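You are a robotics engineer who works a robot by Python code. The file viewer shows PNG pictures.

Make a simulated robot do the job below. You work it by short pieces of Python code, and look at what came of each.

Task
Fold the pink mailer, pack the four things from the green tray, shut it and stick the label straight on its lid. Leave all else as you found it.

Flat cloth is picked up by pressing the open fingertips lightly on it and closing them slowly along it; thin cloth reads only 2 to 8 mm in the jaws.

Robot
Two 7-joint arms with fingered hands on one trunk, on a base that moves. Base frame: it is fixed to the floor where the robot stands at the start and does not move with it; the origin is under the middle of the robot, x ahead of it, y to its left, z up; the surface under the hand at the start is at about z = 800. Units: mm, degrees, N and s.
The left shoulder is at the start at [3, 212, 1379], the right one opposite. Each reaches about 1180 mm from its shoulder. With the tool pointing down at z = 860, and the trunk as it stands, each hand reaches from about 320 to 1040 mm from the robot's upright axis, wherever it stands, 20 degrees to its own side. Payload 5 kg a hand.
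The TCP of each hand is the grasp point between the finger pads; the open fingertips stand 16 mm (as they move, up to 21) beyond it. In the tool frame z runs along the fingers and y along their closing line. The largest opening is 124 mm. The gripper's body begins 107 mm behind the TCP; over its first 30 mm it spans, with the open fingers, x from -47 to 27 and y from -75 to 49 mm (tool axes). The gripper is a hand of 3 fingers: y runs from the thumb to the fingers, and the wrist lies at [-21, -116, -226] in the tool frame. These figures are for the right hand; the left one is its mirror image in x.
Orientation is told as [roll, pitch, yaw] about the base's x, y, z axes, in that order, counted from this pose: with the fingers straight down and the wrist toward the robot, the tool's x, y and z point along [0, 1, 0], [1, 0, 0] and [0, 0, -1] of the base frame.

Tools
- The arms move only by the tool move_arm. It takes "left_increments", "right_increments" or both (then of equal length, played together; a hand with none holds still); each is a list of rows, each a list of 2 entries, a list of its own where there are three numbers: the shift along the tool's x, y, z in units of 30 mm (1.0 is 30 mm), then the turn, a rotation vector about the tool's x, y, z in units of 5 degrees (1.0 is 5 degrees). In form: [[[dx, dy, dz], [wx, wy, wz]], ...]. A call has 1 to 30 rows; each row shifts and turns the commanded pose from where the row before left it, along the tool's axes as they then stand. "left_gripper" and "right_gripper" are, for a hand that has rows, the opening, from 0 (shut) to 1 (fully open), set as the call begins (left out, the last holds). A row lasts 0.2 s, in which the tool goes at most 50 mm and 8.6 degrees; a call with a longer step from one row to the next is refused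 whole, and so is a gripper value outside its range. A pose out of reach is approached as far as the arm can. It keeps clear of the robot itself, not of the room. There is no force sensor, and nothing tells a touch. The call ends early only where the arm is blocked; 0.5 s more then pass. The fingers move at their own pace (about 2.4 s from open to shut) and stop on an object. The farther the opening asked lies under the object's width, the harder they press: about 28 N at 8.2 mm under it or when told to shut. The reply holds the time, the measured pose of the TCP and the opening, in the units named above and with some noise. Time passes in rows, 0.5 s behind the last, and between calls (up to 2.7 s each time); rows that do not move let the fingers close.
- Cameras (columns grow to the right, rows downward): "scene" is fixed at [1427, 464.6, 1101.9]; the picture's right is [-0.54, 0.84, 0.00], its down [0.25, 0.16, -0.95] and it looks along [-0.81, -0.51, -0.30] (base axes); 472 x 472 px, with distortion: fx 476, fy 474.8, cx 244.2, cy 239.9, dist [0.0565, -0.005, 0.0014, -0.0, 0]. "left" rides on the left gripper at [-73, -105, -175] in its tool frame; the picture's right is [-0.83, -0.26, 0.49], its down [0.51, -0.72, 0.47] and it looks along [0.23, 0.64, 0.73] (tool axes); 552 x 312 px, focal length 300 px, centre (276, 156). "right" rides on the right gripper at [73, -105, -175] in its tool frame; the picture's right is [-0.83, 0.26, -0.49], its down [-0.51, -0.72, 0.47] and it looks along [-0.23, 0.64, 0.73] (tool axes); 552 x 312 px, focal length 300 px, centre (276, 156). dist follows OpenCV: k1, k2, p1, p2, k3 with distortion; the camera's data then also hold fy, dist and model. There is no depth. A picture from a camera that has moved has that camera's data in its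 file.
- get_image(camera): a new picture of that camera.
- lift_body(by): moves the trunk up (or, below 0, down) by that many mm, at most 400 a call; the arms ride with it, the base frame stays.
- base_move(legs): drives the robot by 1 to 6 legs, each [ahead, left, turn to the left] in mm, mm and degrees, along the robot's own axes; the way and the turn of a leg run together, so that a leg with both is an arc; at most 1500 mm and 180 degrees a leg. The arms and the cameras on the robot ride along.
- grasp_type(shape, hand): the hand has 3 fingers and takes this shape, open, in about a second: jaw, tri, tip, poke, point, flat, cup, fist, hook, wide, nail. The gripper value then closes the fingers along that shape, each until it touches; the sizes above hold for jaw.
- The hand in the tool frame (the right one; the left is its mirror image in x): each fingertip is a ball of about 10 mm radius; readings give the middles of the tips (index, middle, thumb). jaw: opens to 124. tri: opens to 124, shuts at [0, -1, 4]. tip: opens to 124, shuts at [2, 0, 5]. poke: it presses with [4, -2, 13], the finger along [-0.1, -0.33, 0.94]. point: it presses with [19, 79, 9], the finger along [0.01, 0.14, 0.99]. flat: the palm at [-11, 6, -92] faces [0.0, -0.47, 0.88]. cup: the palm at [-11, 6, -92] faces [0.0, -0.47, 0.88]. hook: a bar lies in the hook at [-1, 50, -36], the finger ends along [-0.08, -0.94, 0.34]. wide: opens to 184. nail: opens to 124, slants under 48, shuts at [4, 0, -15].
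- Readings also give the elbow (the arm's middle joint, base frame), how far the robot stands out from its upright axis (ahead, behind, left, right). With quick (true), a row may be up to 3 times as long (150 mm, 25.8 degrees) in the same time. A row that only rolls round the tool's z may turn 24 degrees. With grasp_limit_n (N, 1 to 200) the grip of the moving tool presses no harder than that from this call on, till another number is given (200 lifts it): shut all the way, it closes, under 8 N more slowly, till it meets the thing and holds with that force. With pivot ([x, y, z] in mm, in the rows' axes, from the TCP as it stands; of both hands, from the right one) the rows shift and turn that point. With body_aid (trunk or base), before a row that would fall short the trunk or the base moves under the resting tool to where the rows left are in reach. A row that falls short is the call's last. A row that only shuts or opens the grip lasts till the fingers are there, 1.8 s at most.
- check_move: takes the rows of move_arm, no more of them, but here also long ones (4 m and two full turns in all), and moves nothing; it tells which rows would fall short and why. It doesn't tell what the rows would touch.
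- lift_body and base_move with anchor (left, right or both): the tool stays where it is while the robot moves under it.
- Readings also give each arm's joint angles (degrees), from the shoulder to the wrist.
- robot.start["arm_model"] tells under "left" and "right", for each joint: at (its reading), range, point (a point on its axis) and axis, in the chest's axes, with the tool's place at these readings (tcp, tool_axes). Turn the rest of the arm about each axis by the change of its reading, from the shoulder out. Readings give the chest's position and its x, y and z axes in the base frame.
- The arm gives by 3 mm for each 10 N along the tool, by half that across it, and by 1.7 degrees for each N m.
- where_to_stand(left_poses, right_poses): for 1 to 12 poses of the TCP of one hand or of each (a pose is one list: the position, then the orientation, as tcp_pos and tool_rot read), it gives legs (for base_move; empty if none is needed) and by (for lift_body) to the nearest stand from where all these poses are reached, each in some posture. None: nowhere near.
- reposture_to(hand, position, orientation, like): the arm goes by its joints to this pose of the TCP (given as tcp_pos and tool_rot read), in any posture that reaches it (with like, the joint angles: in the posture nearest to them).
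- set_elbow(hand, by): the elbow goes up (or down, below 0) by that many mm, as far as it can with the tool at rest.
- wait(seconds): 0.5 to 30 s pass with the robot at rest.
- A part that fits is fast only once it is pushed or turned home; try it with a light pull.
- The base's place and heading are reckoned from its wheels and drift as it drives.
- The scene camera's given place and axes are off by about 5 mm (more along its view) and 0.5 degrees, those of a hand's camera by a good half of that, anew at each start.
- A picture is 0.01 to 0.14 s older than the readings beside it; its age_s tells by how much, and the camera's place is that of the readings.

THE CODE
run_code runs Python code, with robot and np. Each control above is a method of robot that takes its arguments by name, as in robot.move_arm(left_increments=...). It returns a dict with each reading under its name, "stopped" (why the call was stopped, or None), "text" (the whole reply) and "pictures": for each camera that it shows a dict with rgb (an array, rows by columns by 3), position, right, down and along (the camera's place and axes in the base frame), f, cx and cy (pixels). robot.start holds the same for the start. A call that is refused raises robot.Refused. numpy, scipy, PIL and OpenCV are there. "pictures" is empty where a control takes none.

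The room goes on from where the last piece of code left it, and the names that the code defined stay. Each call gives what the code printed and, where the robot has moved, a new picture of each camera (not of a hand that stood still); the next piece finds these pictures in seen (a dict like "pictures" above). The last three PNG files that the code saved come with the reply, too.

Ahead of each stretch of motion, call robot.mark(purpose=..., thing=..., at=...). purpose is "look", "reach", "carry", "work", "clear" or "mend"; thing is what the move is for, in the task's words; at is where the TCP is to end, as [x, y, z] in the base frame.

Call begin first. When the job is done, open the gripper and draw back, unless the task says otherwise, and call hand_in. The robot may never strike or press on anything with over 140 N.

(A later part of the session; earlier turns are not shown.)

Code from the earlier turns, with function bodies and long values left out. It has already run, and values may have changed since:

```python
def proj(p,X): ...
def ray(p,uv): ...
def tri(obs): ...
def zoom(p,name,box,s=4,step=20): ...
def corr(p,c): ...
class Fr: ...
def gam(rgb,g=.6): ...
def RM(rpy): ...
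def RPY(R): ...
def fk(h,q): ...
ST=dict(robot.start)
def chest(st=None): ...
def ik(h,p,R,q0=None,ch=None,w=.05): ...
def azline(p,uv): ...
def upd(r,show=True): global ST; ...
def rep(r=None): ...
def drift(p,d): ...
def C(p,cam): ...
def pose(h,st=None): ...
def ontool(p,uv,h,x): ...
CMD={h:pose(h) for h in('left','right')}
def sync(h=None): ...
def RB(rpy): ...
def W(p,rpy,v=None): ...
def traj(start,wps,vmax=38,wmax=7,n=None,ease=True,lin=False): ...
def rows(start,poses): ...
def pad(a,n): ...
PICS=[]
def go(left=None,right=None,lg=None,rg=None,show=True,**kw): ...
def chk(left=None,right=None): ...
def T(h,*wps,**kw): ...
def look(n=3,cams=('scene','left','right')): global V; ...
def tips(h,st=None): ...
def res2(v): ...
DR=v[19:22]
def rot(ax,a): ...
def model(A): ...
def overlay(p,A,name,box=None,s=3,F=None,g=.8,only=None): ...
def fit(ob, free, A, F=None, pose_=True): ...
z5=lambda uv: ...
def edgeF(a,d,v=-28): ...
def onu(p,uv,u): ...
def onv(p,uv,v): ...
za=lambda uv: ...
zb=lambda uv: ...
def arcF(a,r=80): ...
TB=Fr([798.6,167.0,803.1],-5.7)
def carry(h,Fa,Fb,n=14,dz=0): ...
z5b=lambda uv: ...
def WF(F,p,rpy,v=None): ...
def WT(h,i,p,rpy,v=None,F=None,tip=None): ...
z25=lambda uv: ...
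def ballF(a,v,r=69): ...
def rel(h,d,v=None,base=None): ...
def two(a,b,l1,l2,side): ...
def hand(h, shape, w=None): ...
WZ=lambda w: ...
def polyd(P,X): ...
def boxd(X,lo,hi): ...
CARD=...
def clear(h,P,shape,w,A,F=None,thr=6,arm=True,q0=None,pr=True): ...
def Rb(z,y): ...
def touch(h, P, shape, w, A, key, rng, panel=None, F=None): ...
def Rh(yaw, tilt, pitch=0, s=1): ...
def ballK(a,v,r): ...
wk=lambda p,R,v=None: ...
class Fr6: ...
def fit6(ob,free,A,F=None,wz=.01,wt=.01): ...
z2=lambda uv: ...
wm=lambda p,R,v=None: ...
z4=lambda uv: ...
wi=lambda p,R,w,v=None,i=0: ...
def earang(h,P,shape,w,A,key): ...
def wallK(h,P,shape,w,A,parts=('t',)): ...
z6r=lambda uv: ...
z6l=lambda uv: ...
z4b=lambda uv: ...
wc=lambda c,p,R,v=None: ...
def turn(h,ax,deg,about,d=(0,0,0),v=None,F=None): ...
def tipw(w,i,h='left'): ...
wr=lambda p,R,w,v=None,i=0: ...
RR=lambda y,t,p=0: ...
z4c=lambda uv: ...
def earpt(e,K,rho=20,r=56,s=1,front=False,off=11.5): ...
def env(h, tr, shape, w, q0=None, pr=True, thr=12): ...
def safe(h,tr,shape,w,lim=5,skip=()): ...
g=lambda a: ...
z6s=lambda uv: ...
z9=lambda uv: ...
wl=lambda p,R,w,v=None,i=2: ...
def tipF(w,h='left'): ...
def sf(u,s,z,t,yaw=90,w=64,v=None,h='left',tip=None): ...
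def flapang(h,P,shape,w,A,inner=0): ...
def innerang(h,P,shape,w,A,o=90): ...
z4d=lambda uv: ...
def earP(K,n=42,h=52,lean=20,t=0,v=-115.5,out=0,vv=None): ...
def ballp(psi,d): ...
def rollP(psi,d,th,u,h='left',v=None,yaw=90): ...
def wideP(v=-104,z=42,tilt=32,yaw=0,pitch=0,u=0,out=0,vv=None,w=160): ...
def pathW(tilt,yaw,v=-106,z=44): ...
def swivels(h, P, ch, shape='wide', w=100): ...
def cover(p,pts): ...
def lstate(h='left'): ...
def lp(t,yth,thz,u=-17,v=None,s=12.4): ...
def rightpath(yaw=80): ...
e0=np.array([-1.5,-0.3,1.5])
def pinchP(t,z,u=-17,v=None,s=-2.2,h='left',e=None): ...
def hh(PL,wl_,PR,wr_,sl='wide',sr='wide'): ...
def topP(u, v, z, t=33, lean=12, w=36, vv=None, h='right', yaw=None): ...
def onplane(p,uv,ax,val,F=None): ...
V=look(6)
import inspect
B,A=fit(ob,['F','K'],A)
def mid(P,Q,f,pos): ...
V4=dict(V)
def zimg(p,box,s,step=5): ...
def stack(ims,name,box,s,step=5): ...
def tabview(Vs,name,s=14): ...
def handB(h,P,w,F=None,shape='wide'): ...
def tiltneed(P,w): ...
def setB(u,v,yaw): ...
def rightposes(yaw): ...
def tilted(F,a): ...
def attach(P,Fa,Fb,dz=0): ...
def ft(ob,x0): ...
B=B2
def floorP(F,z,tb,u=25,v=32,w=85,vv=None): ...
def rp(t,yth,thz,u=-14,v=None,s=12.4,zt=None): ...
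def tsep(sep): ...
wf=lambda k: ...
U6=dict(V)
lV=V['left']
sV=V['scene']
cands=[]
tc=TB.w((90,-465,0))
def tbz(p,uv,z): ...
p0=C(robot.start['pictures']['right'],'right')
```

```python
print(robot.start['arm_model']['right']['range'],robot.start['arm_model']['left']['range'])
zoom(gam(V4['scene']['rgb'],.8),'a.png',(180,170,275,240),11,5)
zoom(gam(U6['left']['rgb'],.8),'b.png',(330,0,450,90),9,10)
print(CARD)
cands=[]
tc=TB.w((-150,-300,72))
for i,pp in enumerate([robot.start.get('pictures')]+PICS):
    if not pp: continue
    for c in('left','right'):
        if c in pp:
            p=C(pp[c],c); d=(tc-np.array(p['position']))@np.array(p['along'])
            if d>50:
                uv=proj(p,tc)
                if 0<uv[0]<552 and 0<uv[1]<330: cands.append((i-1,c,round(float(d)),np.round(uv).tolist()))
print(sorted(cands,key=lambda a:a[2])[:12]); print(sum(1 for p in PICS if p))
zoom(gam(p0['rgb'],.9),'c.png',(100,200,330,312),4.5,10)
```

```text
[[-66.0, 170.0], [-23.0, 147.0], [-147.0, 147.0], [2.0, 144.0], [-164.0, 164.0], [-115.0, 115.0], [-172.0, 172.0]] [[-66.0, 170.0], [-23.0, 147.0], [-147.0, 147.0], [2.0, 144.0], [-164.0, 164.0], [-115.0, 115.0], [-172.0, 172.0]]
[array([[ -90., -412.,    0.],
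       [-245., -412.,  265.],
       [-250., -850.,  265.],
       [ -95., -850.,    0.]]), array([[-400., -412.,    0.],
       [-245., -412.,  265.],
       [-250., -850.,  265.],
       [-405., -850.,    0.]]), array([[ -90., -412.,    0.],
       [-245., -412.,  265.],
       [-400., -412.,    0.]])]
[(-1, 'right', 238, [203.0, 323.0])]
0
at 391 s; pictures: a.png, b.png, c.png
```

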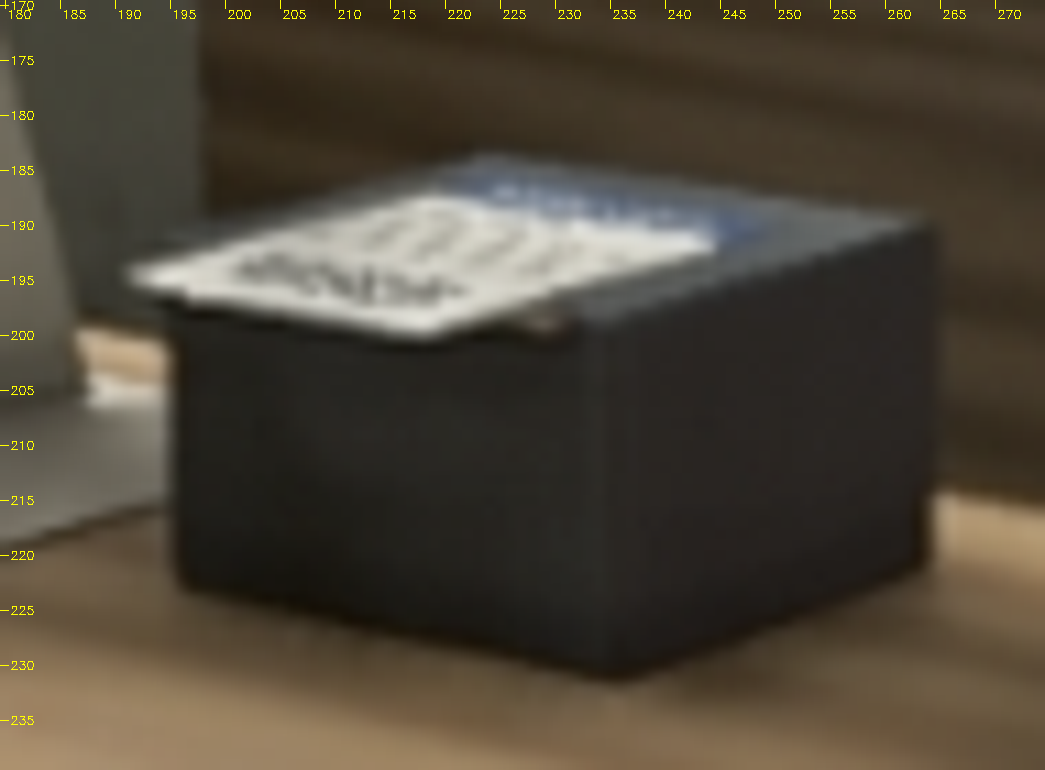

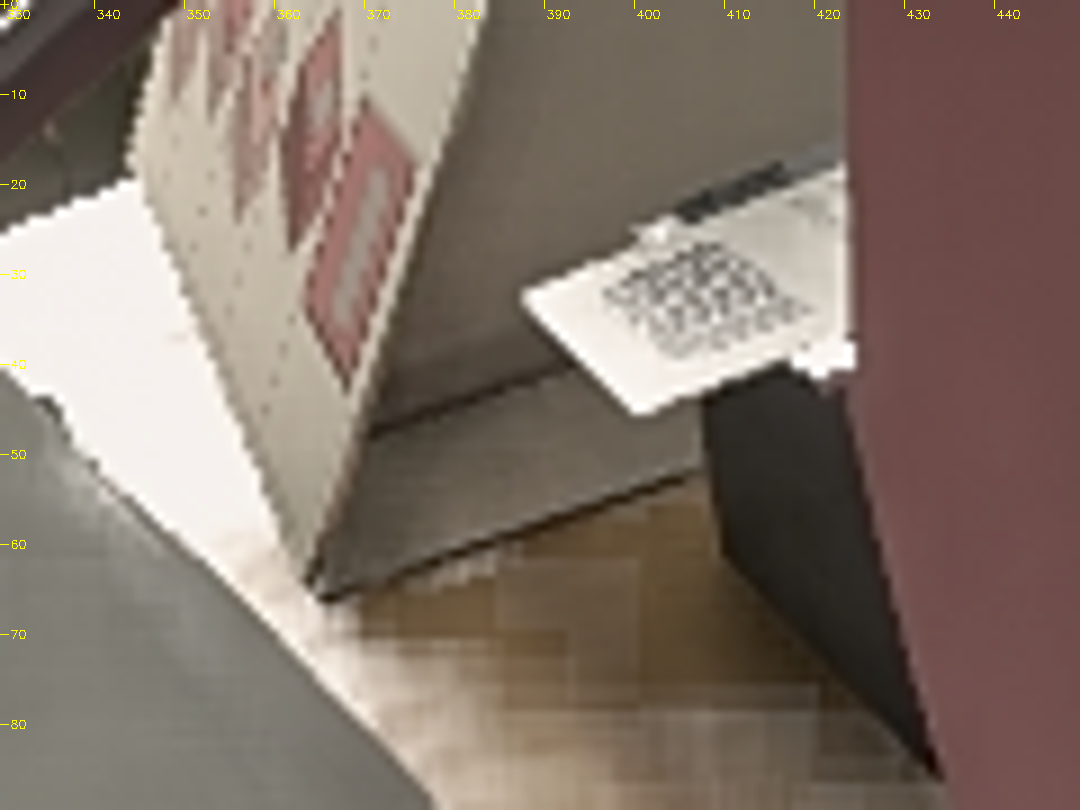

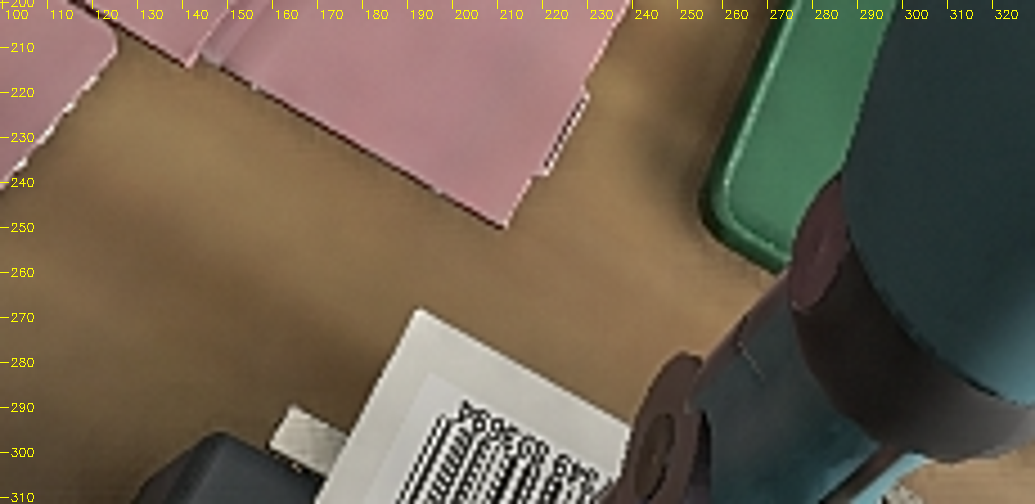

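```python
s4=V4['scene']; l6=U6['left']
Xa,res=tri([(s4,(218,200.2)),(l6,(400,45.8))]); print('front-left',TB.l(Xa),res)
Xb,res=tri([(s4,(190.5,194.5)),(l6,(387.5,32.5))]); print('front-right',TB.l(Xb),res)
z=TB.l(Xa)[2]
for uv in[(218,200.2),(190.5,194.5),(249.5,190),(223,185.3),(244.5,192),(218.5,187.5),(235,198),(264,189),(223,183.5)]: print(uv,[np.round(tbz(s4,uv,zz)[:2]) for zz in(70,73)])
for uv in[(236,231.5),(263.5,221.5),(196,223)]: print('foot',np.round(tbz(s4,uv,-2.5)))
for uv in[(192.5,268),(239,294.5),(170,311),(164,290),(159,298.5),(148,296)]: print('p0',uv,np.round(tbz(p0,uv,z),1))
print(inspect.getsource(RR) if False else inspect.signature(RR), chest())
```

```text
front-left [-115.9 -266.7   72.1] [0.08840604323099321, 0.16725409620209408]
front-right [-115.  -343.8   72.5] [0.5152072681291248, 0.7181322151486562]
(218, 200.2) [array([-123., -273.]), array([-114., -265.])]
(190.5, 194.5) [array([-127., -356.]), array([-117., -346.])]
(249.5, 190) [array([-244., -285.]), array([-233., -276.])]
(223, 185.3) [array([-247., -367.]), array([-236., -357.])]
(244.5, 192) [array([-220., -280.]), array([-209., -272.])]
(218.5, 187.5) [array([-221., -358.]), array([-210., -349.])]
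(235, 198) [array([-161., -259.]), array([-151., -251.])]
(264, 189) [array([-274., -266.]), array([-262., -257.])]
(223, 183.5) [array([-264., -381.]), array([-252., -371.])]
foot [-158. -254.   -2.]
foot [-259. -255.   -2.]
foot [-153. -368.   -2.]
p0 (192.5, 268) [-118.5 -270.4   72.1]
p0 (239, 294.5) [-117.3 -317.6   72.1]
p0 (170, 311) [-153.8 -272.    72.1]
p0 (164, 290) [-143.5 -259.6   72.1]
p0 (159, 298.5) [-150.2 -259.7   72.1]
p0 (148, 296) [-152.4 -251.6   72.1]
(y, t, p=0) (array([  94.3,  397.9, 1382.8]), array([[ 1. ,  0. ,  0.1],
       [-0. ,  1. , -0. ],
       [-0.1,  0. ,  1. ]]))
at 391 s; pictures: none, as the robot has not moved
```

```python
def chest_at(x,y,yaw=0,dz=0):
    c,Rc=chest(); x0,y0,a0=ST['robot x, y, heading']; Q=rot((0,0,1),yaw-a0)
    return Q@(c-[x0,y0,0])+[x,y,dz],Q@Rc
def obst(h,P,shape,w,pts,Fb=None,skip=()):
    nm,c,r=hand(h,shape,w); X=c@P[1].T+P[0]; nm=list(nm)
    X=np.r_[X,np.linspace(pts[3],pts[5],14),np.linspace(pts[1],pts[3],10)]; r=np.r_[r,np.linspace(62,50,14),[60]*10]; nm+=['forearm']*14+['upper']*10; Z=TB.l(X)
    big=np.array([n not in('i3','m3','t3','i2','m2') for n in nm])
    D={'table':np.where(big,boxd(Z,[-324,-1100,-36],[297,282,-2.5]),999),'pillar':boxd(Z,[120,311,-800],[304,492,1500]),'printer':np.where(big,boxd(Z,[-268,-370,-3],[-152,-252,72]),999),'tray':np.where(big,boxd(Z,[-52,-610,-3],[228,-335,14]),999),'card':np.min([polyd(Pn,Z) for Pn in CARD],0)}
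    if Fb is not None: D['box']=np.where(big,boxd(Fb.l(X),[-87,-119,-3],[86,119,86]),999)
    o=min((float((d-r).min()),k,nm[int((d-r).argmin())]) for k,d in D.items() if k not in skip)
    return round(o[0]),o[1],str(o[2])
def bestik(h,P,ch,shape='wide',w=30,Fb=None,seeds=None):
    out=[]
    for q0 in seeds or [[a,b,-a-10,80,q5,q6,q7] for a,b in((20,30),(55,40),(85,55)) for q5,q6,q7 in((120,-60,-80),(140,-90,-140),(60,-60,-20))]:
        q,e,pts=ik(h,P[0],P[1],q0,ch=ch)
        if e<2: out.append((obst(h,P,shape,w,pts,Fb),np.round(q).astype(int).tolist(),int(TB.l(pts[3])[2])))
    return sorted(out,key=lambda a:-a[0][0])
import time; t0=time.time()
for by in(100,250,400):
    ch=chest_at(113,by)
    for yaw in(110,135,160,180):
        for t in(45,60):
            P=(TB.w((-127,-315,72)),TB.R@RM([0,-t,yaw])); o=bestik('right',P,ch)
            print('R',by,yaw,t,len(o),o[:1])
print(time.time()-t0)
```

```text
R 100 110 45 9 [((-25, 'card', 'forearm'), [60, 53, -87, 73, 163, -79, -121], 388)]
R 100 110 60 9 [((-47, 'card', 'forearm'), [37, 42, -47, 62, 150, -97, -111], 268)]
R 100 135 45 9 [((21, 'card', 'forearm'), [69, 40, -98, 58, 157, -102, -126], 393)]
R 100 135 60 0 []
R 100 160 45 0 []
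R 100 160 60 0 []
R 100 180 45 0 []
R 100 180 60 0 []
R 250 110 45 9 [((-28, 'card', 'forearm'), [60, 55, -86, 57, 163, -96, -125], 396)]
R 250 110 60 9 [((-52, 'card', 'forearm'), [45, 45, -55, 41, 155, -114, -118], 307)]
R 250 135 45 0 []
R 250 135 60 0 []
R 250 160 45 0 []
R 250 160 60 0 []
R 250 180 45 0 []
R 250 180 60 0 []
R 400 110 45 0 []
R 400 110 60 0 []
R 400 135 45 0 []
R 400 135 60 0 []
R 400 160 45 0 []
R 400 160 60 0 []
R 400 180 45 0 []
R 400 180 60 0 []
26.13672947883606
at 391 s; pictures: none, as the robot has not moved
```

```python
Bc=setB(-45,-20,5.7); print(Bc.c)
def TP(p,yaw,t=0,lean=0): return (TB.w(p),TB.R@RM([0,-t,yaw]) if not lean else TB.R@rot((0,1,0),lean)@RM([0,-t,yaw]))
picks={'blue':TP((151,-459,11),74),'white':TP((175,-552,11),74),'orange':TP((13,-474,11),74),'tin':TP((118,-372,11),15)}
def wingP(h,beta,om,a=105,x=50,F=None,K=86):
    # pinch on a wing from its front edge; beta: lid angle above shut; om: wing angle
    F=F or B; g=1 if h=='left' else -1; Q=rot((0,1,0),90-beta); H=np.array([-78-83*np.cos(np.radians(K)),0,83*np.sin(np.radians(K))-1.35])
    p=np.array([x*np.sin(np.radians(om)),g*(108+x*np.cos(np.radians(om))),a])
    return (F.w(H+Q@p),F.R@Q@RM([0,0,-g*om]))
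sd=[[55,40,-65,70,120,-60,-80],[30,30,-40,90,90,-40,-20],[80,45,-80,70,120,-80,-60]]
for by,dz in((150,0),(100,0),(120,-80)):
    ch=chest_at(113,by,0,dz); print('base',by,dz)
    for k,P in picks.items(): print(' ',k,bestik('right',P,ch,w=75,seeds=sd)[:1])
    for t in(-45,-60): print('  label',t,bestik('right',TP((-127,-305,72),0,t),ch,w=20,Fb=Bc,seeds=sd)[:1])
    for h in('right','left'):
        for be,om in((86,0),(86,92),(50,92)): print('  wing',h,be,om,bestik(h,wingP(h,be,om,F=Bc),ch,w=5,seeds=sd)[:1])
```

```text
[751.8 151.6 803.1]
base 150 0
  blue [((9, 'tray', 't2'), [68, 35, -68, 26, 115, -68, -93], 389)]
  white []
  orange [((9, 'tray', 't2'), [61, 59, -78, 69, 120, -52, -80], 421)]
  tin [((-14, 'card', 'forearm'), [52, 48, -61, 77, 50, -42, 22], 348)]
  label -45 [((30, 'printer', 't2'), [60, 52, -72, 97, 73, -86, 48], 396)]
  label -60 [((26, 'tray', 'm1'), [69, 47, -84, 84, 88, -91, 42], 418)]
  wing right 86 0 [((72, 'card', 'forearm'), [51, 49, -58, 125, 34, -86, 63], 351)]
  wing right 86 92 [((120, 'card', 'forearm'), [76, 45, -82, 95, 106, -62, -51], 456)]
  wing right 50 92 [((83, 'card', 'forearm'), [74, 22, -83, 46, 126, -94, -59], 409)]
  wing left 86 0 [((201, 'table', 't2'), [31, 37, -32, 125, 25, -96, 44], 231)]
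  wing left 86 92 [((139, 'pillar', 'wrist'), [69, 45, -72, 95, 101, -67, -50], 419)]
  wing left 50 92 [((27, 'pillar', 'wrist'), [72, 23, -76, 47, 121, -96, -58], 394)]
base 100 0
  blue [((9, 'tray', 't2'), [66, 37, -69, 38, 113, -64, -85], 382)]
  white []
  orange [((9, 'tray', 't2'), [62, 58, -80, 74, 117, -49, -74], 420)]
  tin [((-25, 'card', 'forearm'), [50, 45, -58, 80, 44, -46, 26], 328)]
  label -45 [((30, 'printer', 't2'), [60, 48, -72, 98, 72, -88, 52], 382)]
  label -60 [((26, 'tray', 'm1'), [70, 44, -85, 85, 89, -90, 46], 413)]
  wing right 86 0 [((49, 'card', 'forearm'), [51, 43, -59, 124, 31, -91, 64], 327)]
  wing right 86 92 [((119, 'card', 'forearm'), [77, 41, -83, 95, 104, -60, -47], 451)]
  wing right 50 92 [((82, 'card', 'forearm'), [74, 19, -83, 46, 126, -92, -57], 406)]
  wing left 86 0 [((201, 'table', 't2'), [29, 42, -28, 125, 29, -92, 43], 249)]
  wing left 86 92 [((139, 'pillar', 'wrist'), [68, 49, -70, 95, 104, -68, -54], 425)]
  wing left 50 92 [((27, 'pillar', 'wrist'), [72, 26, -76, 46, 121, -99, -60], 398)]
base 120 -80
  blue [((9, 'tray', 't2'), [73, 43, -77, 46, 118, -64, -80], 353)]
  white []
  orange [((1, 'card', 'forearm'), [67, 63, -80, 79, 116, -53, -70], 380)]
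  tin [((-44, 'card', 'forearm'), [57, 51, -62, 86, 50, -50, 27], 300)]
  label -45 [((30, 'printer', 't2'), [79, 54, -89, 102, 83, -84, 54], 403)]
  label -60 [((26, 'tray', 'm1'), [75, 48, -84, 90, 92, -95, 48], 371)]
  wing right 86 0 [((28, 'card', 'forearm'), [61, 47, -60, 127, 41, -94, 66], 309)]
  wing right 86 92 [((81, 'card', 'forearm'), [82, 44, -80, 98, 107, -65, -44], 408)]
  wing right 50 92 [((41, 'card', 'forearm'), [79, 24, -82, 54, 128, -94, -51], 364)]
  wing left 86 0 [((201, 'table', 't2'), [42, 45, -35, 128, 37, -98, 50], 226)]
  wing left 86 92 [((139, 'pillar', 'wrist'), [73, 49, -69, 98, 105, -72, -48], 374)]
  wing left 50 92 [((27, 'pillar', 'wrist'), [76, 28, -75, 54, 123, -99, -52], 349)]
at 391 s; pictures: none, as the robot has not moved
```

```python
picks['tin']=TP((118,-372,11),3)
for by,dz in((60,0),(20,0),(60,-50),(-20,0)):
    ch=chest_at(113,by,0,dz); print('base',by,dz)
    for k in('white','tin','orange'): print(' ',k,bestik('right',picks[k],ch,w=75,seeds=sd)[:2])
    print('  white lean',bestik('right',TP((165,-549,11),74,0,-10),ch,w=75,seeds=sd)[:1])
    print('  box',bestik('right',(Bc.w((-5,30,12)),Bc.R@RM([0,0,90])),ch,w=60,seeds=sd)[:1])
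    for h in('right','left'):
        for be,om in((86,0),(50,92)): print('  wing',h,be,om,bestik(h,wingP(h,be,om,F=Bc),ch,w=5,seeds=sd)[:1])
pl=lambda P:[float(a) for a in list(P[0])+list(RPY(P[1]))]
print(robot.where_to_stand(right_poses=[pl(picks[k]) for k in picks]+[pl((Bc.w((-5,30,12)),Bc.R@RM([0,0,90])))])['text'])
```

```text
base 60 0
  white []
  tin [((-44, 'card', 'forearm'), [47, 40, -55, 83, 30, -55, 44], 299), ((-54, 'card', 'forearm'), [37, 32, -35, 83, 24, -61, 31], 233)]
  orange [((9, 'tray', 't2'), [62, 57, -81, 77, 113, -46, -69], 418), ((8, 'card', 'forearm'), [55, 56, -69, 77, 107, -51, -66], 389)]
  white lean [((6, 'tray', 't2'), [62, 42, -64, 42, 114, -57, -94], 376)]
  box [((26, 'table', 't2'), [68, 19, -89, 76, 91, -46, -44], 359)]
  wing right 86 0 [((29, 'card', 'forearm'), [52, 38, -61, 123, 29, -94, 66], 312)]
  wing right 50 92 [((82, 'card', 'forearm'), [74, 15, -83, 44, 126, -91, -55], 404)]
  wing left 86 0 [((201, 'table', 't2'), [26, 46, -25, 125, 33, -88, 41], 268)]
  wing left 50 92 [((27, 'pillar', 'wrist'), [72, 28, -75, 44, 120, -101, -63], 401)]
base 20 0
  white [((9, 'tray', 't2'), [68, 32, -69, 27, 114, -67, -91], 388), ((9, 'tray', 't2'), [63, 29, -42, 27, 90, -72, -89], 362)]
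  tin [((-47, 'card', 'forearm'), [48, 37, -56, 83, 28, -58, 47], 291), ((-56, 'card', 'forearm'), [38, 29, -36, 83, 21, -63, 33], 225)]
  orange [((9, 'tray', 't2'), [63, 56, -82, 80, 110, -44, -63], 415), ((7, 'card', 'forearm'), [55, 54, -70, 80, 103, -49, -61], 384)]
  white lean [((6, 'tray', 't2'), [61, 42, -65, 48, 112, -54, -88], 372)]
  box [((26, 'table', 't2'), [69, 15, -89, 73, 91, -46, -42], 357)]
  wing right 86 0 [((10, 'card', 'forearm'), [53, 33, -62, 121, 27, -96, 67], 302)]
  wing right 50 92 [((82, 'card', 'forearm'), [75, 12, -83, 42, 125, -90, -54], 403)]
  wing left 86 0 [((201, 'table', 't2'), [24, 51, -22, 124, 36, -84, 40], 289)]
  wing left 50 92 [((27, 'pillar', 'wrist'), [72, 29, -75, 42, 120, -103, -66], 404)]
base 60 -50
  white [((9, 'tray', 't2'), [71, 36, -68, 28, 114, -71, -90], 362), ((9, 'tray', 't2'), [73, 36, -76, 28, 120, -69, -91], 371)]
  tin [((-48, 'card', 'forearm'), [40, 35, -36, 87, 26, -65, 33], 204), ((-49, 'card', 'forearm'), [39, 33, -33, 87, 25, -66, 31], 195)]
  orange [((9, 'tray', 't2'), [66, 60, -81, 82, 112, -48, -64], 393), ((-10, 'card', 'forearm'), [57, 58, -68, 82, 105, -53, -62], 361)]
  white lean [((6, 'tray', 't2'), [67, 47, -73, 49, 119, -55, -89], 364)]
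  box [((6, 'card', 'forearm'), [71, 21, -88, 80, 91, -49, -40], 331)]
  wing right 86 0 [((3, 'card', 'forearm'), [58, 38, -61, 125, 35, -97, 67], 294)]
  wing right 50 92 [((57, 'card', 'forearm'), [77, 18, -82, 50, 127, -91, -51], 377)]
  wing left 86 0 [((201, 'table', 't2'), [35, 52, -31, 127, 39, -90, 46], 270)]
  wing left 50 92 [((27, 'pillar', 'wrist'), [74, 30, -75, 50, 122, -102, -58], 371)]
base -20 0
  white [((9, 'tray', 't2'), [67, 34, -69, 35, 112, -63, -85], 382), ((9, 'tray', 't2'), [60, 30, -43, 35, 89, -70, -83], 345)]
  tin [((-49, 'card', 'forearm'), [48, 35, -57, 84, 25, -60, 49], 284), ((-52, 'card', 'forearm'), [37, 25, -35, 84, 17, -65, 34], 213)]
  orange [((9, 'tray', 't2'), [64, 54, -83, 82, 106, -42, -58], 412), ((6, 'card', 'forearm'), [56, 53, -71, 82, 99, -47, -56], 378)]
  white lean [((6, 'tray', 't2'), [61, 42, -67, 53, 110, -51, -83], 370)]
  box [((26, 'table', 't2'), [69, 11, -90, 70, 90, -45, -41], 358)]
  wing right 86 0 [((0, 'card', 'forearm'), [39, 18, -46, 119, 12, -105, 50], 197)]
  wing right 50 92 [((83, 'card', 'forearm'), [75, 8, -83, 39, 125, -89, -53], 403)]
  wing left 86 0 [((201, 'table', 't2'), [22, 56, -20, 122, 40, -80, 38], 316)]
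  wing left 50 92 [((27, 'pillar', 'wrist'), [72, 30, -75, 39, 119, -106, -70], 408)]
legs: [[225.0, -225.0, 0.0]]
by: -100.0
at 391 s; pictures: scene
```

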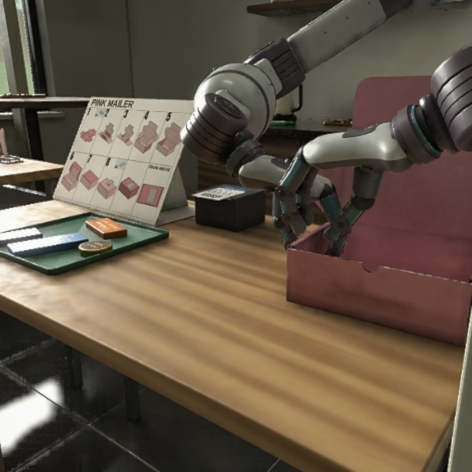

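```python
Bc=setB(-52,-22,5.7)
for by in(220,270):
    ch=chest_at(113,by); print('base',by)
    print('  tin',bestik('right',picks['tin'],ch,w=75,seeds=sd)[:2])
    print('  label',bestik('right',TP((-127,-305,72),0,-50),ch,w=20,Fb=Bc,seeds=sd)[:1])
    for h in('right','left'):
        for be,om in((86,0),(50,92)): print('  wing',h,be,om,bestik(h,wingP(h,be,om,F=Bc),ch,w=5,seeds=sd)[:1])
Bt=Fr(B.w((-2,-3,0)),B.yaw-1.6); print(TB.l(Bt.c),Bt.yaw-TB.yaw)
PRg=pinchP(12,41,u=-14,s=-0.3,h='right',e=0*e0)
CMDs=dict(CMD)
trRd=pad(T('right',PRg,n=2),5); CMD['right']=PRg[:2]; trRd+=carry('right',Bt,Bc,n=14); CMD.update(CMDs)
Ppark=TP((-95,250,235),-50,5)
trLd=T('left',rel('left',(10,25,45),25),(TB.w((25,130,215)),TB.R@RM([-4,-12,-72]),None),(TB.w((-30,225,235)),TB.R@RM([0,-6,-58]),None),Ppark,n=len(trRd))
q=None
for k,(P,Q) in enumerate(zip(trLd,trRd)):
    t=0 if k<5 else .5-.5*np.cos(np.pi*(k-4)/14); F=Fr(Bt.c+(Bc.c-Bt.c)*t,Bt.yaw+(Bc.yaw-Bt.yaw)*t)
    print(k,np.round(TB.l(P[0])),hh(P,20,Q,8)[0],end=' '); q=clear('left',P,'wide',20,A,F=F,thr=20,q0=q)
safe('left',trLd,'wide',20); safe('right',trRd,'wide',8); chk(trLd,trRd)
```

```text
base 220
  tin [((-17, 'card', 'forearm'), [50, 50, -58, 76, 45, -44, 32], 351), ((-47, 'card', 'forearm'), [39, 44, -37, 76, 40, -51, 22], 290)]
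  label [((32, 'printer', 't2'), [63, 55, -76, 90, 80, -87, 39], 419)]
  wing right 86 0 [((103, 'card', 'forearm'), [52, 60, -60, 126, 39, -77, 61], 400)]
  wing right 50 92 [((88, 'card', 'forearm'), [74, 27, -83, 47, 126, -97, -62], 413)]
  wing left 86 0 [((201, 'table', 't2'), [34, 29, -38, 125, 19, -101, 47], 209)]
  wing left 50 92 [((29, 'pillar', 'wrist'), [72, 19, -77, 48, 121, -92, -54], 389)]
base 270
  tin [((-4, 'card', 'forearm'), [52, 53, -62, 72, 52, -39, 27], 371), ((-35, 'card', 'forearm'), [42, 48, -41, 72, 46, -46, 18], 315)]
  label [((32, 'printer', 't2'), [63, 58, -76, 88, 81, -86, 34], 429)]
  wing right 86 0 [((125, 'card', 'forearm'), [54, 66, -63, 125, 42, -71, 60], 439)]
  wing right 50 92 [((102, 'card', 'forearm'), [74, 29, -83, 45, 126, -100, -66], 417)]
  wing left 86 0 [((201, 'table', 't2'), [36, 24, -42, 123, 16, -103, 49], 202)]
  wing left 50 92 [((29, 'pillar', 'wrist'), [72, 15, -77, 47, 120, -91, -52], 388)]
[-29.5 129.5   0. ] 8.058532840045933
0 [ 45.  54. 116.] 13 pillar:wrist 22    q [59, 5, -47, 53, 89, -67, -58] e 0.0 elbTB [-335, 423, 301]
1 [ 47.  59. 126.] 15 pillar:wrist 16    q [59, 5, -47, 54, 90, -68, -57] e 0.0 elbTB [-333, 427, 305]
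2 [ 49.  66. 136.] 18 pillar:wrist 10    q [59, 6, -47, 55, 90, -69, -56] e 0.0 elbTB [-332, 433, 308]
3 [ 49.  73. 148.] 23 pillar:wrist 4,forearm 25    q [60, 7, -47, 56, 90, -69, -55] e 0.0 elbTB [-331, 441, 310]
4 [ 48.  81. 160.] 28 pillar:wrist 2,forearm 23    q [60, 8, -47, 59, 89, -69, -53] e 0.0 elbTB [-333, 452, 312]
5 [ 44.  91. 175.] 39 pillar:wrist 9    q [60, 10, -47, 64, 87, -68, -49] e 0.0 elbTB [-337, 470, 311]
6 [ 39. 103. 192.] 57 pillar:wrist 19    q [60, 13, -48, 69, 85, -68, -45] e 0.0 elbTB [-342, 490, 313]
7 [ 32. 117. 206.] 80     q [59, 15, -48, 74, 82, -68, -40] e 0.0 elbTB [-347, 509, 314]
8 [ 25. 130. 215.] 104     q [59, 18, -49, 79, 80, -67, -37] e 0.0 elbTB [-354, 527, 315]
9 [ 18. 146. 221.] 130     q [59, 20, -49, 82, 78, -67, -33] e 0.0 elbTB [-361, 544, 314]
10 [ 10. 163. 225.] 160     q [58, 22, -48, 86, 76, -67, -29] e 0.0 elbTB [-371, 562, 314]
11 [  1. 182. 229.] 193     q [57, 25, -48, 90, 73, -67, -25] e 0.0 elbTB [-381, 580, 315]
12 [ -9. 200. 233.] 225     q [57, 27, -48, 93, 71, -68, -21] e 0.0 elbTB [-391, 597, 315]
13 [-20. 215. 234.] 255     q [56, 29, -48, 96, 69, -68, -18] e 0.0 elbTB [-402, 613, 315]
14 [-32. 227. 235.] 278     q [55, 31, -48, 100, 66, -68, -14] e 0.0 elbTB [-413, 625, 314]
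15 [-47. 236. 235.] 298     q [54, 33, -47, 103, 65, -68, -10] e 0.0 elbTB [-425, 637, 311]
16 [-65. 243. 235.] 314     q [52, 34, -47, 107, 63, -69, -7] e 0.0 elbTB [-439, 649, 309]
17 [-85. 248. 235.] 326     q [51, 36, -46, 110, 60, -69, -3] e 0.0 elbTB [-453, 660, 306]
18 [-95. 250. 235.] 330     q [50, 37, -46, 112, 59, -70, 0] e 0.0 elbTB [-459, 665, 304]
left {'pillar': (2, 'wrist', 4)} q [50, 37, -46, 112, 59, -70, 0]
Traceback (most recent call last):
  File "code260", line 18, in <module>
    safe('left',trLd,'wide',20); safe('right',trRd,'wide',8); chk(trLd,trRd)
    ~~~~^^^^^^^^^^^^^^^^^^^^^^^
  File "code101", line 19, in safe
    b=env(h,tr,shape,w); assert all(v[0]>=lim for k,v in b.items() if k not in skip),b
                                ~~~^^^^^^^^^^^^^^^^^^^^^^^^^^^^^^^^^^^^^^^^^^^^^^^^^
AssertionError: {'pillar': (2, 'wrist', 4)}
at 391 s; pictures: none, as the robot has not moved
```

```python
trLd=T('left',(TB.w((38,52,165)),TB.R@RM([-3,-14,-72]),22),(TB.w((10,110,215)),TB.R@RM([0,-8,-64]),None),(TB.w((-40,205,235)),TB.R@RM([0,-6,-56]),None),Ppark,n=len(trRd))
q=None
for k,(P,Q) in enumerate(zip(trLd,trRd)):
    t=0 if k<5 else .5-.5*np.cos(np.pi*(k-4)/14); F=Fr(Bt.c+(Bc.c-Bt.c)*t,Bt.yaw+(Bc.yaw-Bt.yaw)*t)
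    if k<12: print(k,np.round(TB.l(P[0])),hh(P,20,Q,8)[0],end=' ')
    q=clear('left',P,'wide',20,A,F=F,thr=20,q0=q,pr=k<12)
safe('left',trLd,'wide',20); safe('right',trRd,'wide',8); chk(trLd,trRd)
```

```text
0 [ 43.  52. 116.] 10     q [58, 5, -48, 56, 88, -66, -56] e 0.0 elbTB [-338, 428, 298]
1 [ 42.  52. 127.] 9     q [58, 7, -49, 60, 86, -65, -52] e 0.0 elbTB [-341, 438, 296]
2 [ 41.  52. 139.] 8     q [58, 8, -49, 64, 83, -63, -48] e 0.0 elbTB [-343, 448, 296]
3 [ 40.  52. 150.] 6     q [58, 9, -50, 67, 80, -62, -45] e 0.0 elbTB [-345, 457, 296]
4 [ 38.  52. 162.] 6     q [58, 10, -51, 71, 77, -61, -41] e 0.0 elbTB [-346, 465, 297]
5 [ 36.  55. 175.] 11     q [58, 11, -51, 74, 74, -61, -36] e 0.0 elbTB [-346, 474, 300]
6 [ 30.  68. 189.] 25     q [58, 13, -52, 78, 72, -62, -31] e 0.0 elbTB [-348, 489, 304]
7 [ 21.  85. 202.] 50     q [59, 15, -52, 82, 69, -63, -26] e 0.0 elbTB [-352, 508, 307]
8 [ 13. 104. 212.] 79     q [59, 18, -52, 86, 67, -65, -22] e 0.0 elbTB [-357, 525, 309]
9 [  5. 120. 218.] 105     q [58, 20, -52, 89, 65, -66, -19] e 0.0 elbTB [-363, 541, 310]
10 [ -3. 137. 224.] 135     q [58, 22, -51, 91, 65, -66, -17] e 0.0 elbTB [-371, 556, 310]
11 [-11. 155. 228.] 168     q [57, 24, -50, 94, 65, -67, -15] e 0.0 elbTB [-380, 572, 310]
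left {'pillar': (28, 'wrist', 0)} q [50, 37, -46, 112, 59, -69, 0]
right {'card': (21, 'forearm', 18)} q [49, 52, -54, 70, 117, -74, -94]
every row is in reach
left fingertips at the last pose, as now bent (base frame): [[731.0, 405.0, 1037.0], [752.0, 418.0, 1037.0], [716.0, 443.0, 1034.0]]
right fingertips at the last pose, as now bent (base frame): [[726.0, 56.0, 847.0], [750.0, 57.0, 847.0], [737.0, 12.0, 840.0]]
at 391 s; pictures: scene
```

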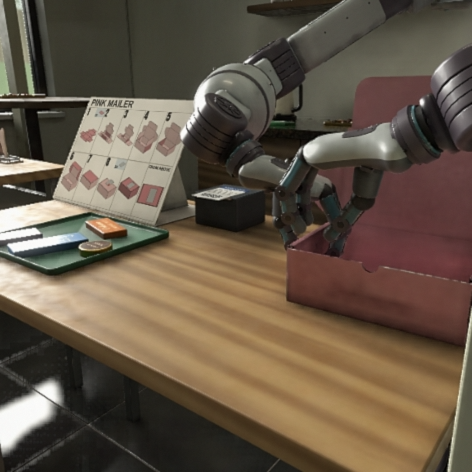

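```python
trRd=pad(T('right',PRg,n=2),5)
for i in range(1,15):
    t=.5-.5*np.cos(np.pi*i/14); F=Fr(Bt.c+(Bc.c-Bt.c)*t,Bt.yaw+(Bc.yaw-Bt.yaw)*t)
    trRd.append(attach(pinchP(12-8*t,41,u=-14,s=-0.3,h='right',e=0*e0),Bt,F))
safe('right',trRd,'wide',8)
robot.mark(purpose='carry',thing='pink mailer',at=list(map(float,trRd[-1][0])))
r=go(trLd,trRd,rg=0.0,grasp_limit_n=16)
B=Bc
print(np.round(B.l(tips('right')),1))
look(4)
overlay(V['scene'],A,'a.png',(200,50,472,320),3.7)
overlay(V['left'],A,'b.png',None,2)
```

```text
right {'card': (36, 'forearm', 18)} q [51, 54, -58, 75, 109, -71, -87]
t 395.7 stopped None
left B [-48.4 128.1 237.2] rpy [  0.   -5.4 -59.4] w 19.6 elb [-334.8  603.6  307.8] err [-2.1  1.3  2.2]
right B [ -66.8 -264.3   43.6] rpy [ 0.1 -4.1 87.6] w 6.7 elb [-475.  -452.3  365.1] err [-0.5 -1.4 -0.6]
[[ -18.4 -105.6   40.4]
 [   6.  -106.    39.1]
 [  -8.8 -130.3   39.7]]
at 396 s; pictures: scene, right, left, a.png, b.png
```

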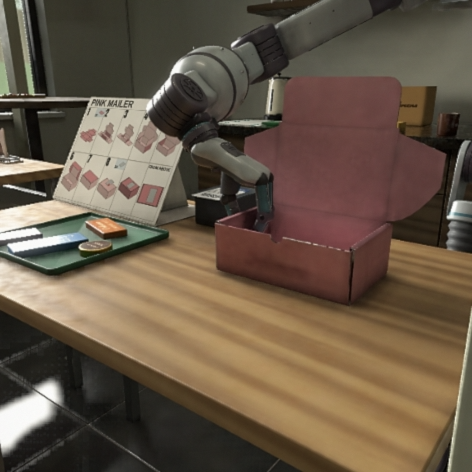

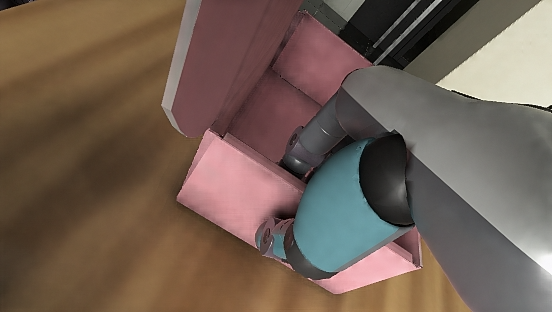

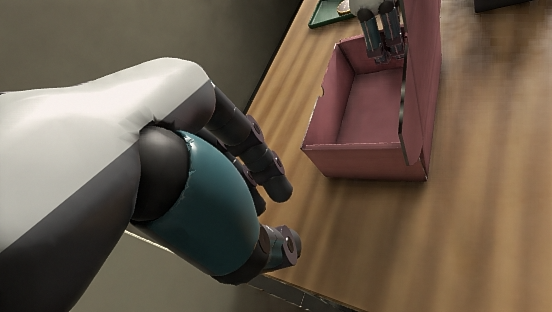

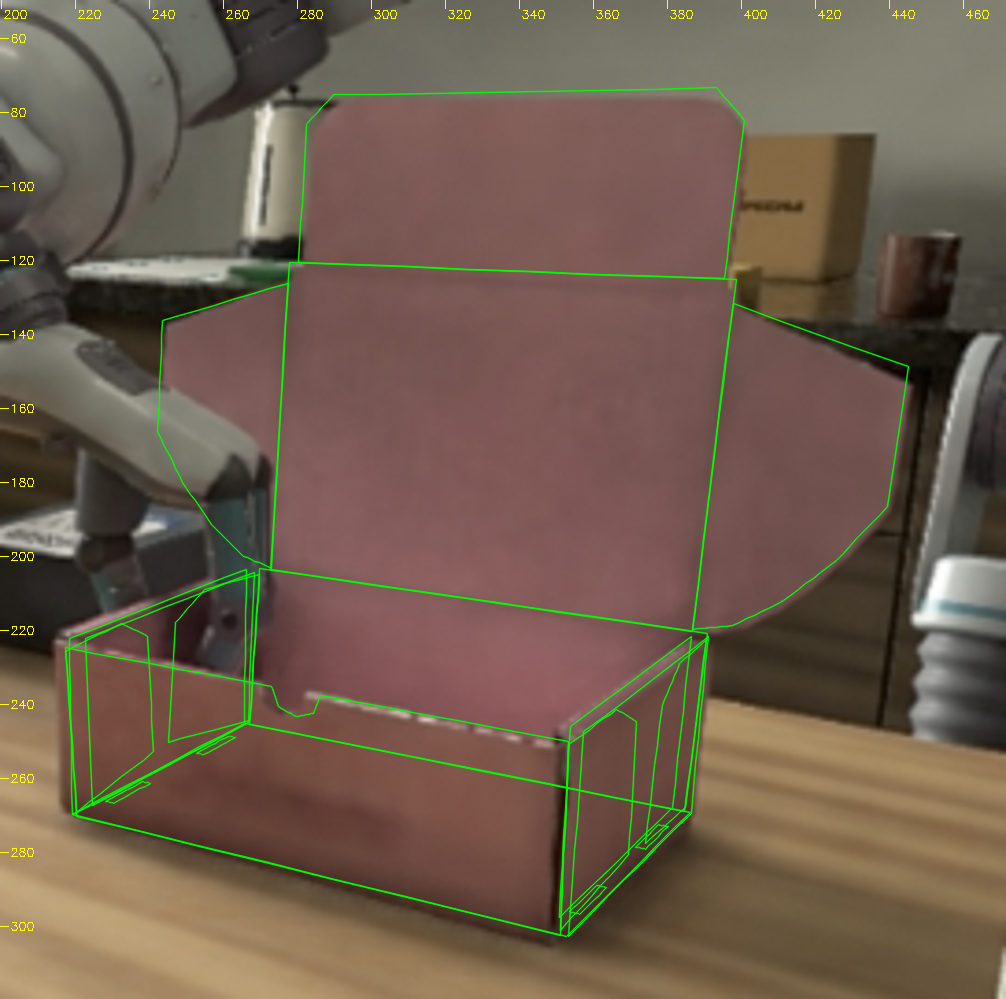

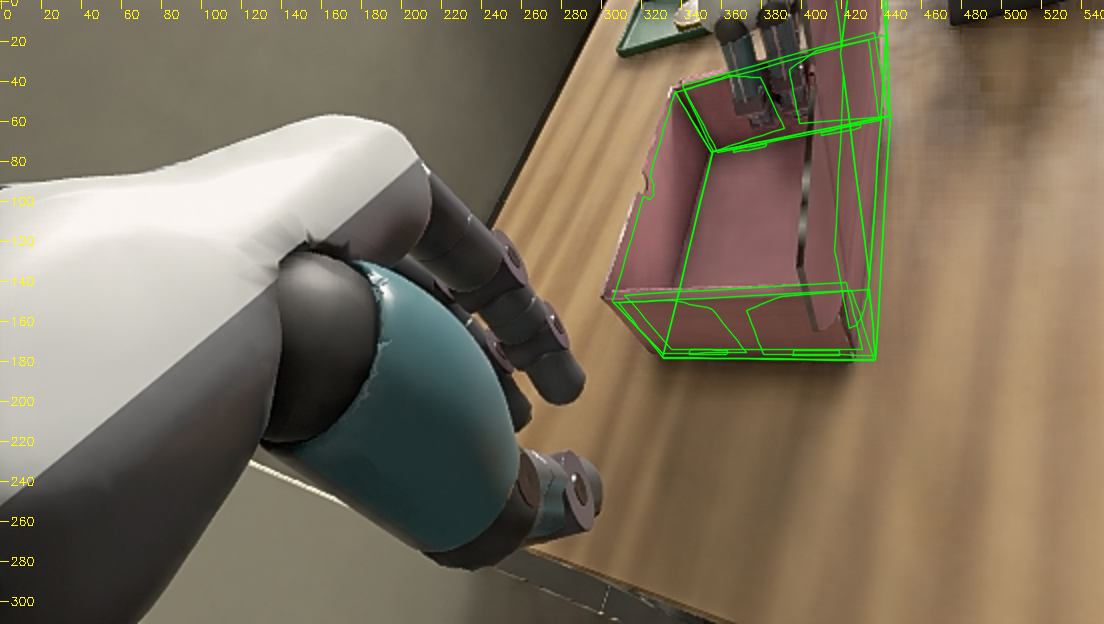

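```python
look(8); Q0=dict(V)
zoom(gam(V['scene']['rgb'],.8),'a.png',(205,195,405,315),5.2,10)
zoom(gam(V['left']['rgb'],.8),'b.png',(290,0,460,190),5.4,10)
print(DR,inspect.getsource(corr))
```

```text
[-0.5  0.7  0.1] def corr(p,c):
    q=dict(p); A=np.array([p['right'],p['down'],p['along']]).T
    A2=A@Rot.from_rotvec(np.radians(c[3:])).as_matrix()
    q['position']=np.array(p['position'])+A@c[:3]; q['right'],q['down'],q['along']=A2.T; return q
at 396 s; pictures: a.png, b.png
```

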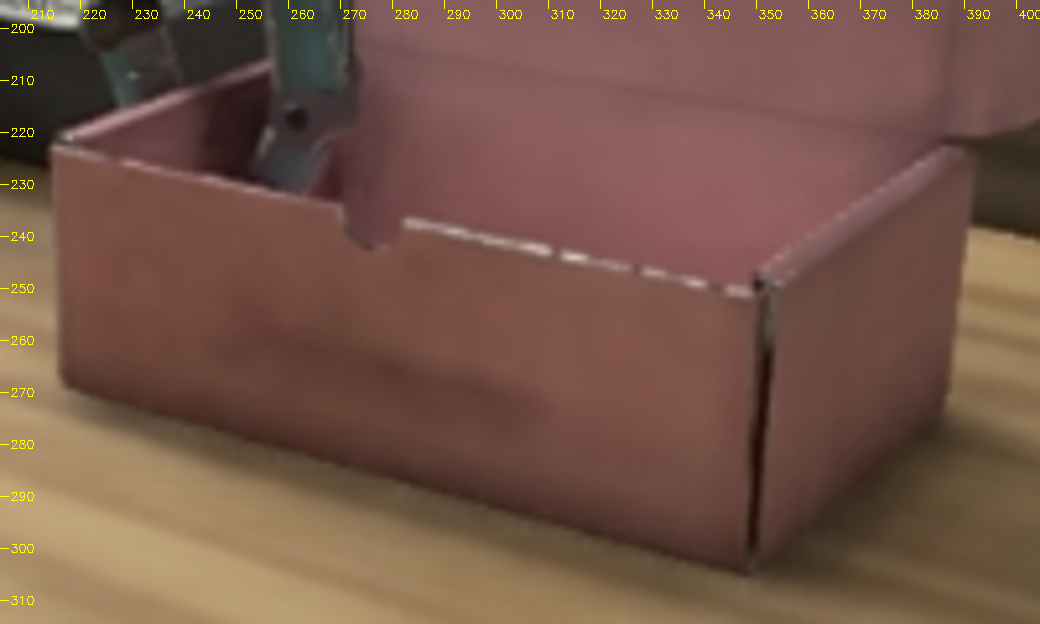

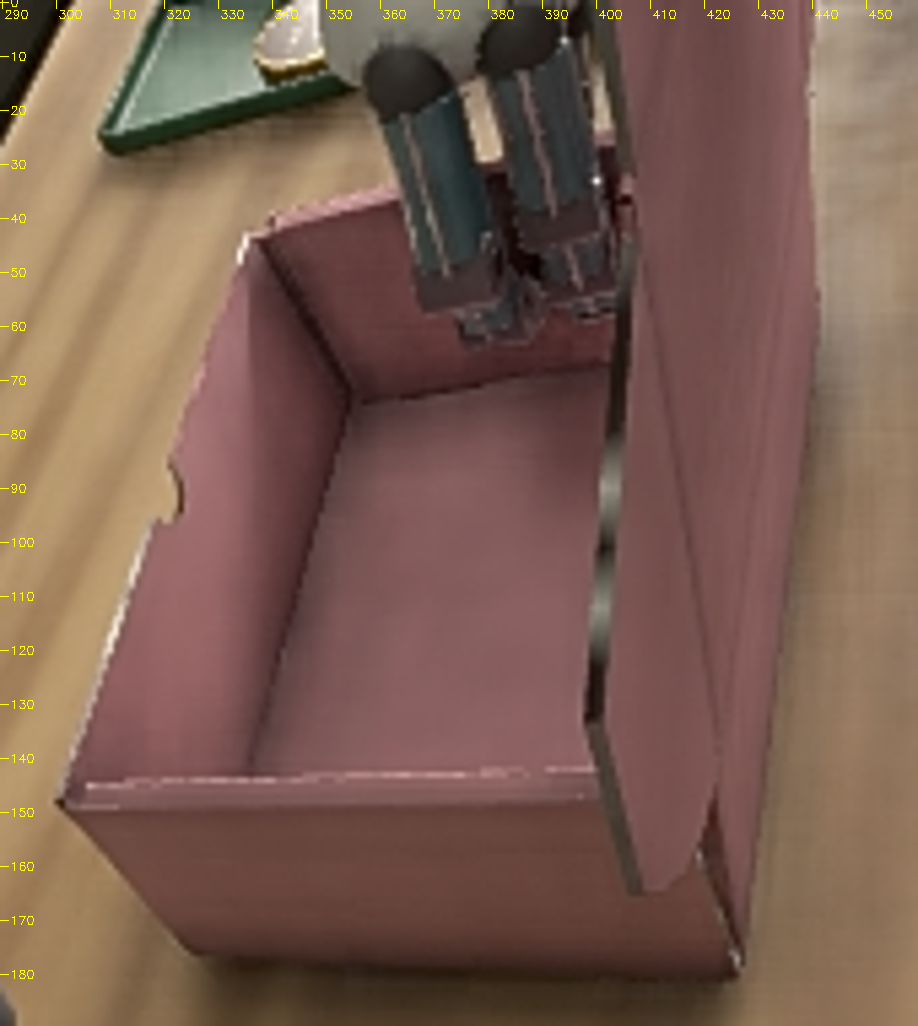

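```python
sV,lV=V['scene'],V['left']
obS=[(sV,'F',(159.5,-114.5),(215.5,222.7)),(sV,'F',(76.5,-114.5),(216.5,268.5)),(sV,'F',(159.5,114.5),(349,251)),(sV,'F',(76.5,114.5),(348,304.5)),(sV,'F',(148,0),(276,242.3)),(sV,'oL',(-77.5,116.5),(386,273)),(sV,'oL',(-77.5,201),(391,224))]
obL=[(lV,'F',(159.5,114.5),(300.5,148)),(lV,'F',(159.5,-114.5),(335,43)),(lV,'oL',(77.5,116.5),(325,176)),(lV,'oL',(-77.5,116.5),(425.5,180.5)),(lV,'F',(148,0),(323,91)),(lV,'base',(76.5,-109),(354.5,74))]
Bs,As=fit(obS,['F'],A); Bl,Al=fit(obL,['F'],A); B,A=fit(obS+obL,['F'],A)
Bs0,Bl0=Bs,Bl
dy=-355
Hb=TP((160,-470,135),76); Hb0=(Hb[0]-[0,dy,0],Hb[1])
trU=T('right',rel('right',(3,-3,30),18),rel('right',(25,-8,75),30),Hb0)
q=None
for k,P in enumerate(trU): print(k,np.round(B.l(P[0])),end=' '); q=clear('right',P,'wide',min(84,10+10*k),A,thr=10,q0=q)
safe('right',trU,'wide',84); chk(None,trU)
q,e,pts=ik('right',Hb0[0],Hb0[1],q)
print([obst('right',(Hb0[0]+[0,s,0],Hb0[1]),'wide',84,pts+[0,s,0]) for s in np.linspace(0,dy,6)])
print([bestik('left',CMD['left'],chest_at(113,399+s),w=20,seeds=[ST['left_joint angles']])[:1] for s in(-180,dy)])
ch=chest_at(113,399+dy); q,e,pts=ik('left',*CMD['left'],ch=ch); print(B.l(pts[3]),B.l(pts[5]))
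```

```text
fit [749.5 149.6 803.1] -2.15 {'F': 87.0} res [ 0.5  1.2  2.   2.  -0.2 -0.4 -1.9  0.4  0.5  1.  -0.2 -1.2 -0.4 -0.9]
fit [753.2 146.3 803.1] -2.48 {'F': 85.7} res [-0.8 -1.6  1.3 -0.  -0.  -1.1  0.2 -1.   0.   3.3  0.1  2. ]
fit [751.9 149.4 803.1] -2.38 {'F': 86.9} res [-0.5  1.5  1.   2.3 -1.5  0.1 -3.   1.  -0.6  1.3 -0.7 -0.7 -0.9 -0.5  0.4 -0.   2.3  0.8  0.3  0.5  1.3  0.9  1.   4.4  0.3  3. ]
0 [ -11. -115.   51.] eRF:m3 10,t3 9 | eRR:i3 7,t2 7,t3 -1 | oR:i3 5,m3 7,t2 9,t3 1 | iR:i3 -1,m3 1,t3 7    q [51, 54, -56, 75, 109, -72, -87] e 0.0 elbTB [-423, -394, 371]
1 [  -9. -117.   68.] eRR:t3 6 | oR:i3 9,t3 8 | iR:i3 2,m3 4    q [51, 54, -56, 76, 109, -73, -86] e 0.0 elbTB [-422, -398, 377]
2 [  -3. -120.   92.] iR:i3 6,m3 7    q [53, 55, -56, 77, 109, -74, -85] e 0.0 elbTB [-419, -400, 387]
3 [  11. -123.  118.]     q [55, 54, -55, 76, 109, -76, -84] e 0.0 elbTB [-409, -397, 395]
4 [  31. -122.  125.]     q [57, 54, -56, 75, 108, -75, -80] e 0.0 elbTB [-401, -391, 396]
5 [  59. -119.  130.]     q [59, 52, -56, 72, 106, -73, -76] e 0.0 elbTB [-386, -378, 397]
6 [  96. -115.  133.]     q [62, 48, -57, 67, 104, -72, -73] e 0.0 elbTB [-363, -358, 399]
7 [ 139. -108.  135.]     q [65, 44, -58, 59, 101, -71, -70] e 0.0 elbTB [-335, -327, 402]
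8 [ 164. -104.  135.]     q [67, 41, -58, 55, 100, -71, -70] e 0.0 elbTB [-318, -306, 405]
right {'card': (38, 'forearm', 0)} q [67, 41, -58, 55, 100, -71, -70]
every row is in reach
right fingertips at the last pose, as now bent (base frame): [[906.0, 51.0, 934.0], [929.0, 42.0, 933.0], [906.0, 25.0, 935.0]]
[(116, 'card', 'forearm'), (80, 'card', 'forearm'), (72, 'card', 'forearm'), (73, 'card', 'forearm'), (74, 'card', 'forearm'), (74, 'card', 'forearm')]
[[((173, 'pillar', 'palm'), [44, 54, -37, 111, 77, -64, -17], 355)], [((173, 'pillar', 'palm'), [33, 63, -23, 101, 92, -66, -38], 385)]]
[-523.2  502.1  385.8] [-97.9 395.6 449.6]
at 396 s; pictures: scene
```

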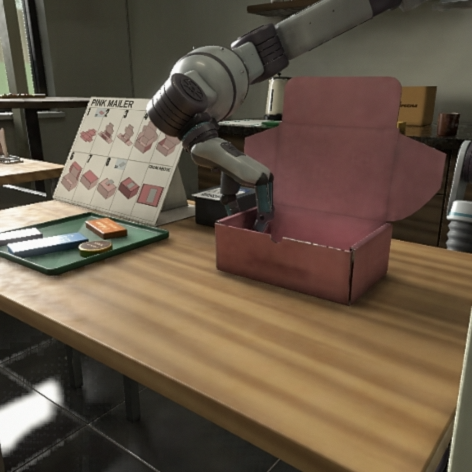

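```python
robot.mark(purpose='reach',thing='blue box on the green tray',at=list(map(float,Hb[0])))
r=go(None,[CMD['right']]*2+trU,rg=84/184,grasp_limit_n=200,show=False)
r=robot.base_move(legs=[[0,dy,0]],anchor='left')
upd(r,False); print(r['stopped'],ST['robot x, y, heading'],ST['time']); sync(); rep()
print(TB.l(CMD['right'][0]),TB.l(CMD['left'][0]))
look(6); Q1=dict(V)
zoom(gam(V['right']['rgb'],.8),'a.png',(0,60,400,312),2.6,20)
zoom(gam(V['left']['rgb'],.8),'b.png',(290,0,460,190),5.4,10)
```

```text
None [111.0, 48.3, 0.2] 408.3
t 408.3 stopped None
left B [-38.3 282.7 236.3] rpy [  0.   -5.3 -52.7] w 19.6 elb [-528.1  521.4  417.4] err [0. 0. 0.]
right B [ 181.7 -446.9  134.6] rpy [-0.2  0.1 73.3] w 85.9 elb [-270.8 -611.   404.3] err [0. 0. 0.]
[ 162.6 -457.8  134.6] [-99.3 257.8 236.3]
at 408 s; pictures: scene, right, left, a.png, b.png
```

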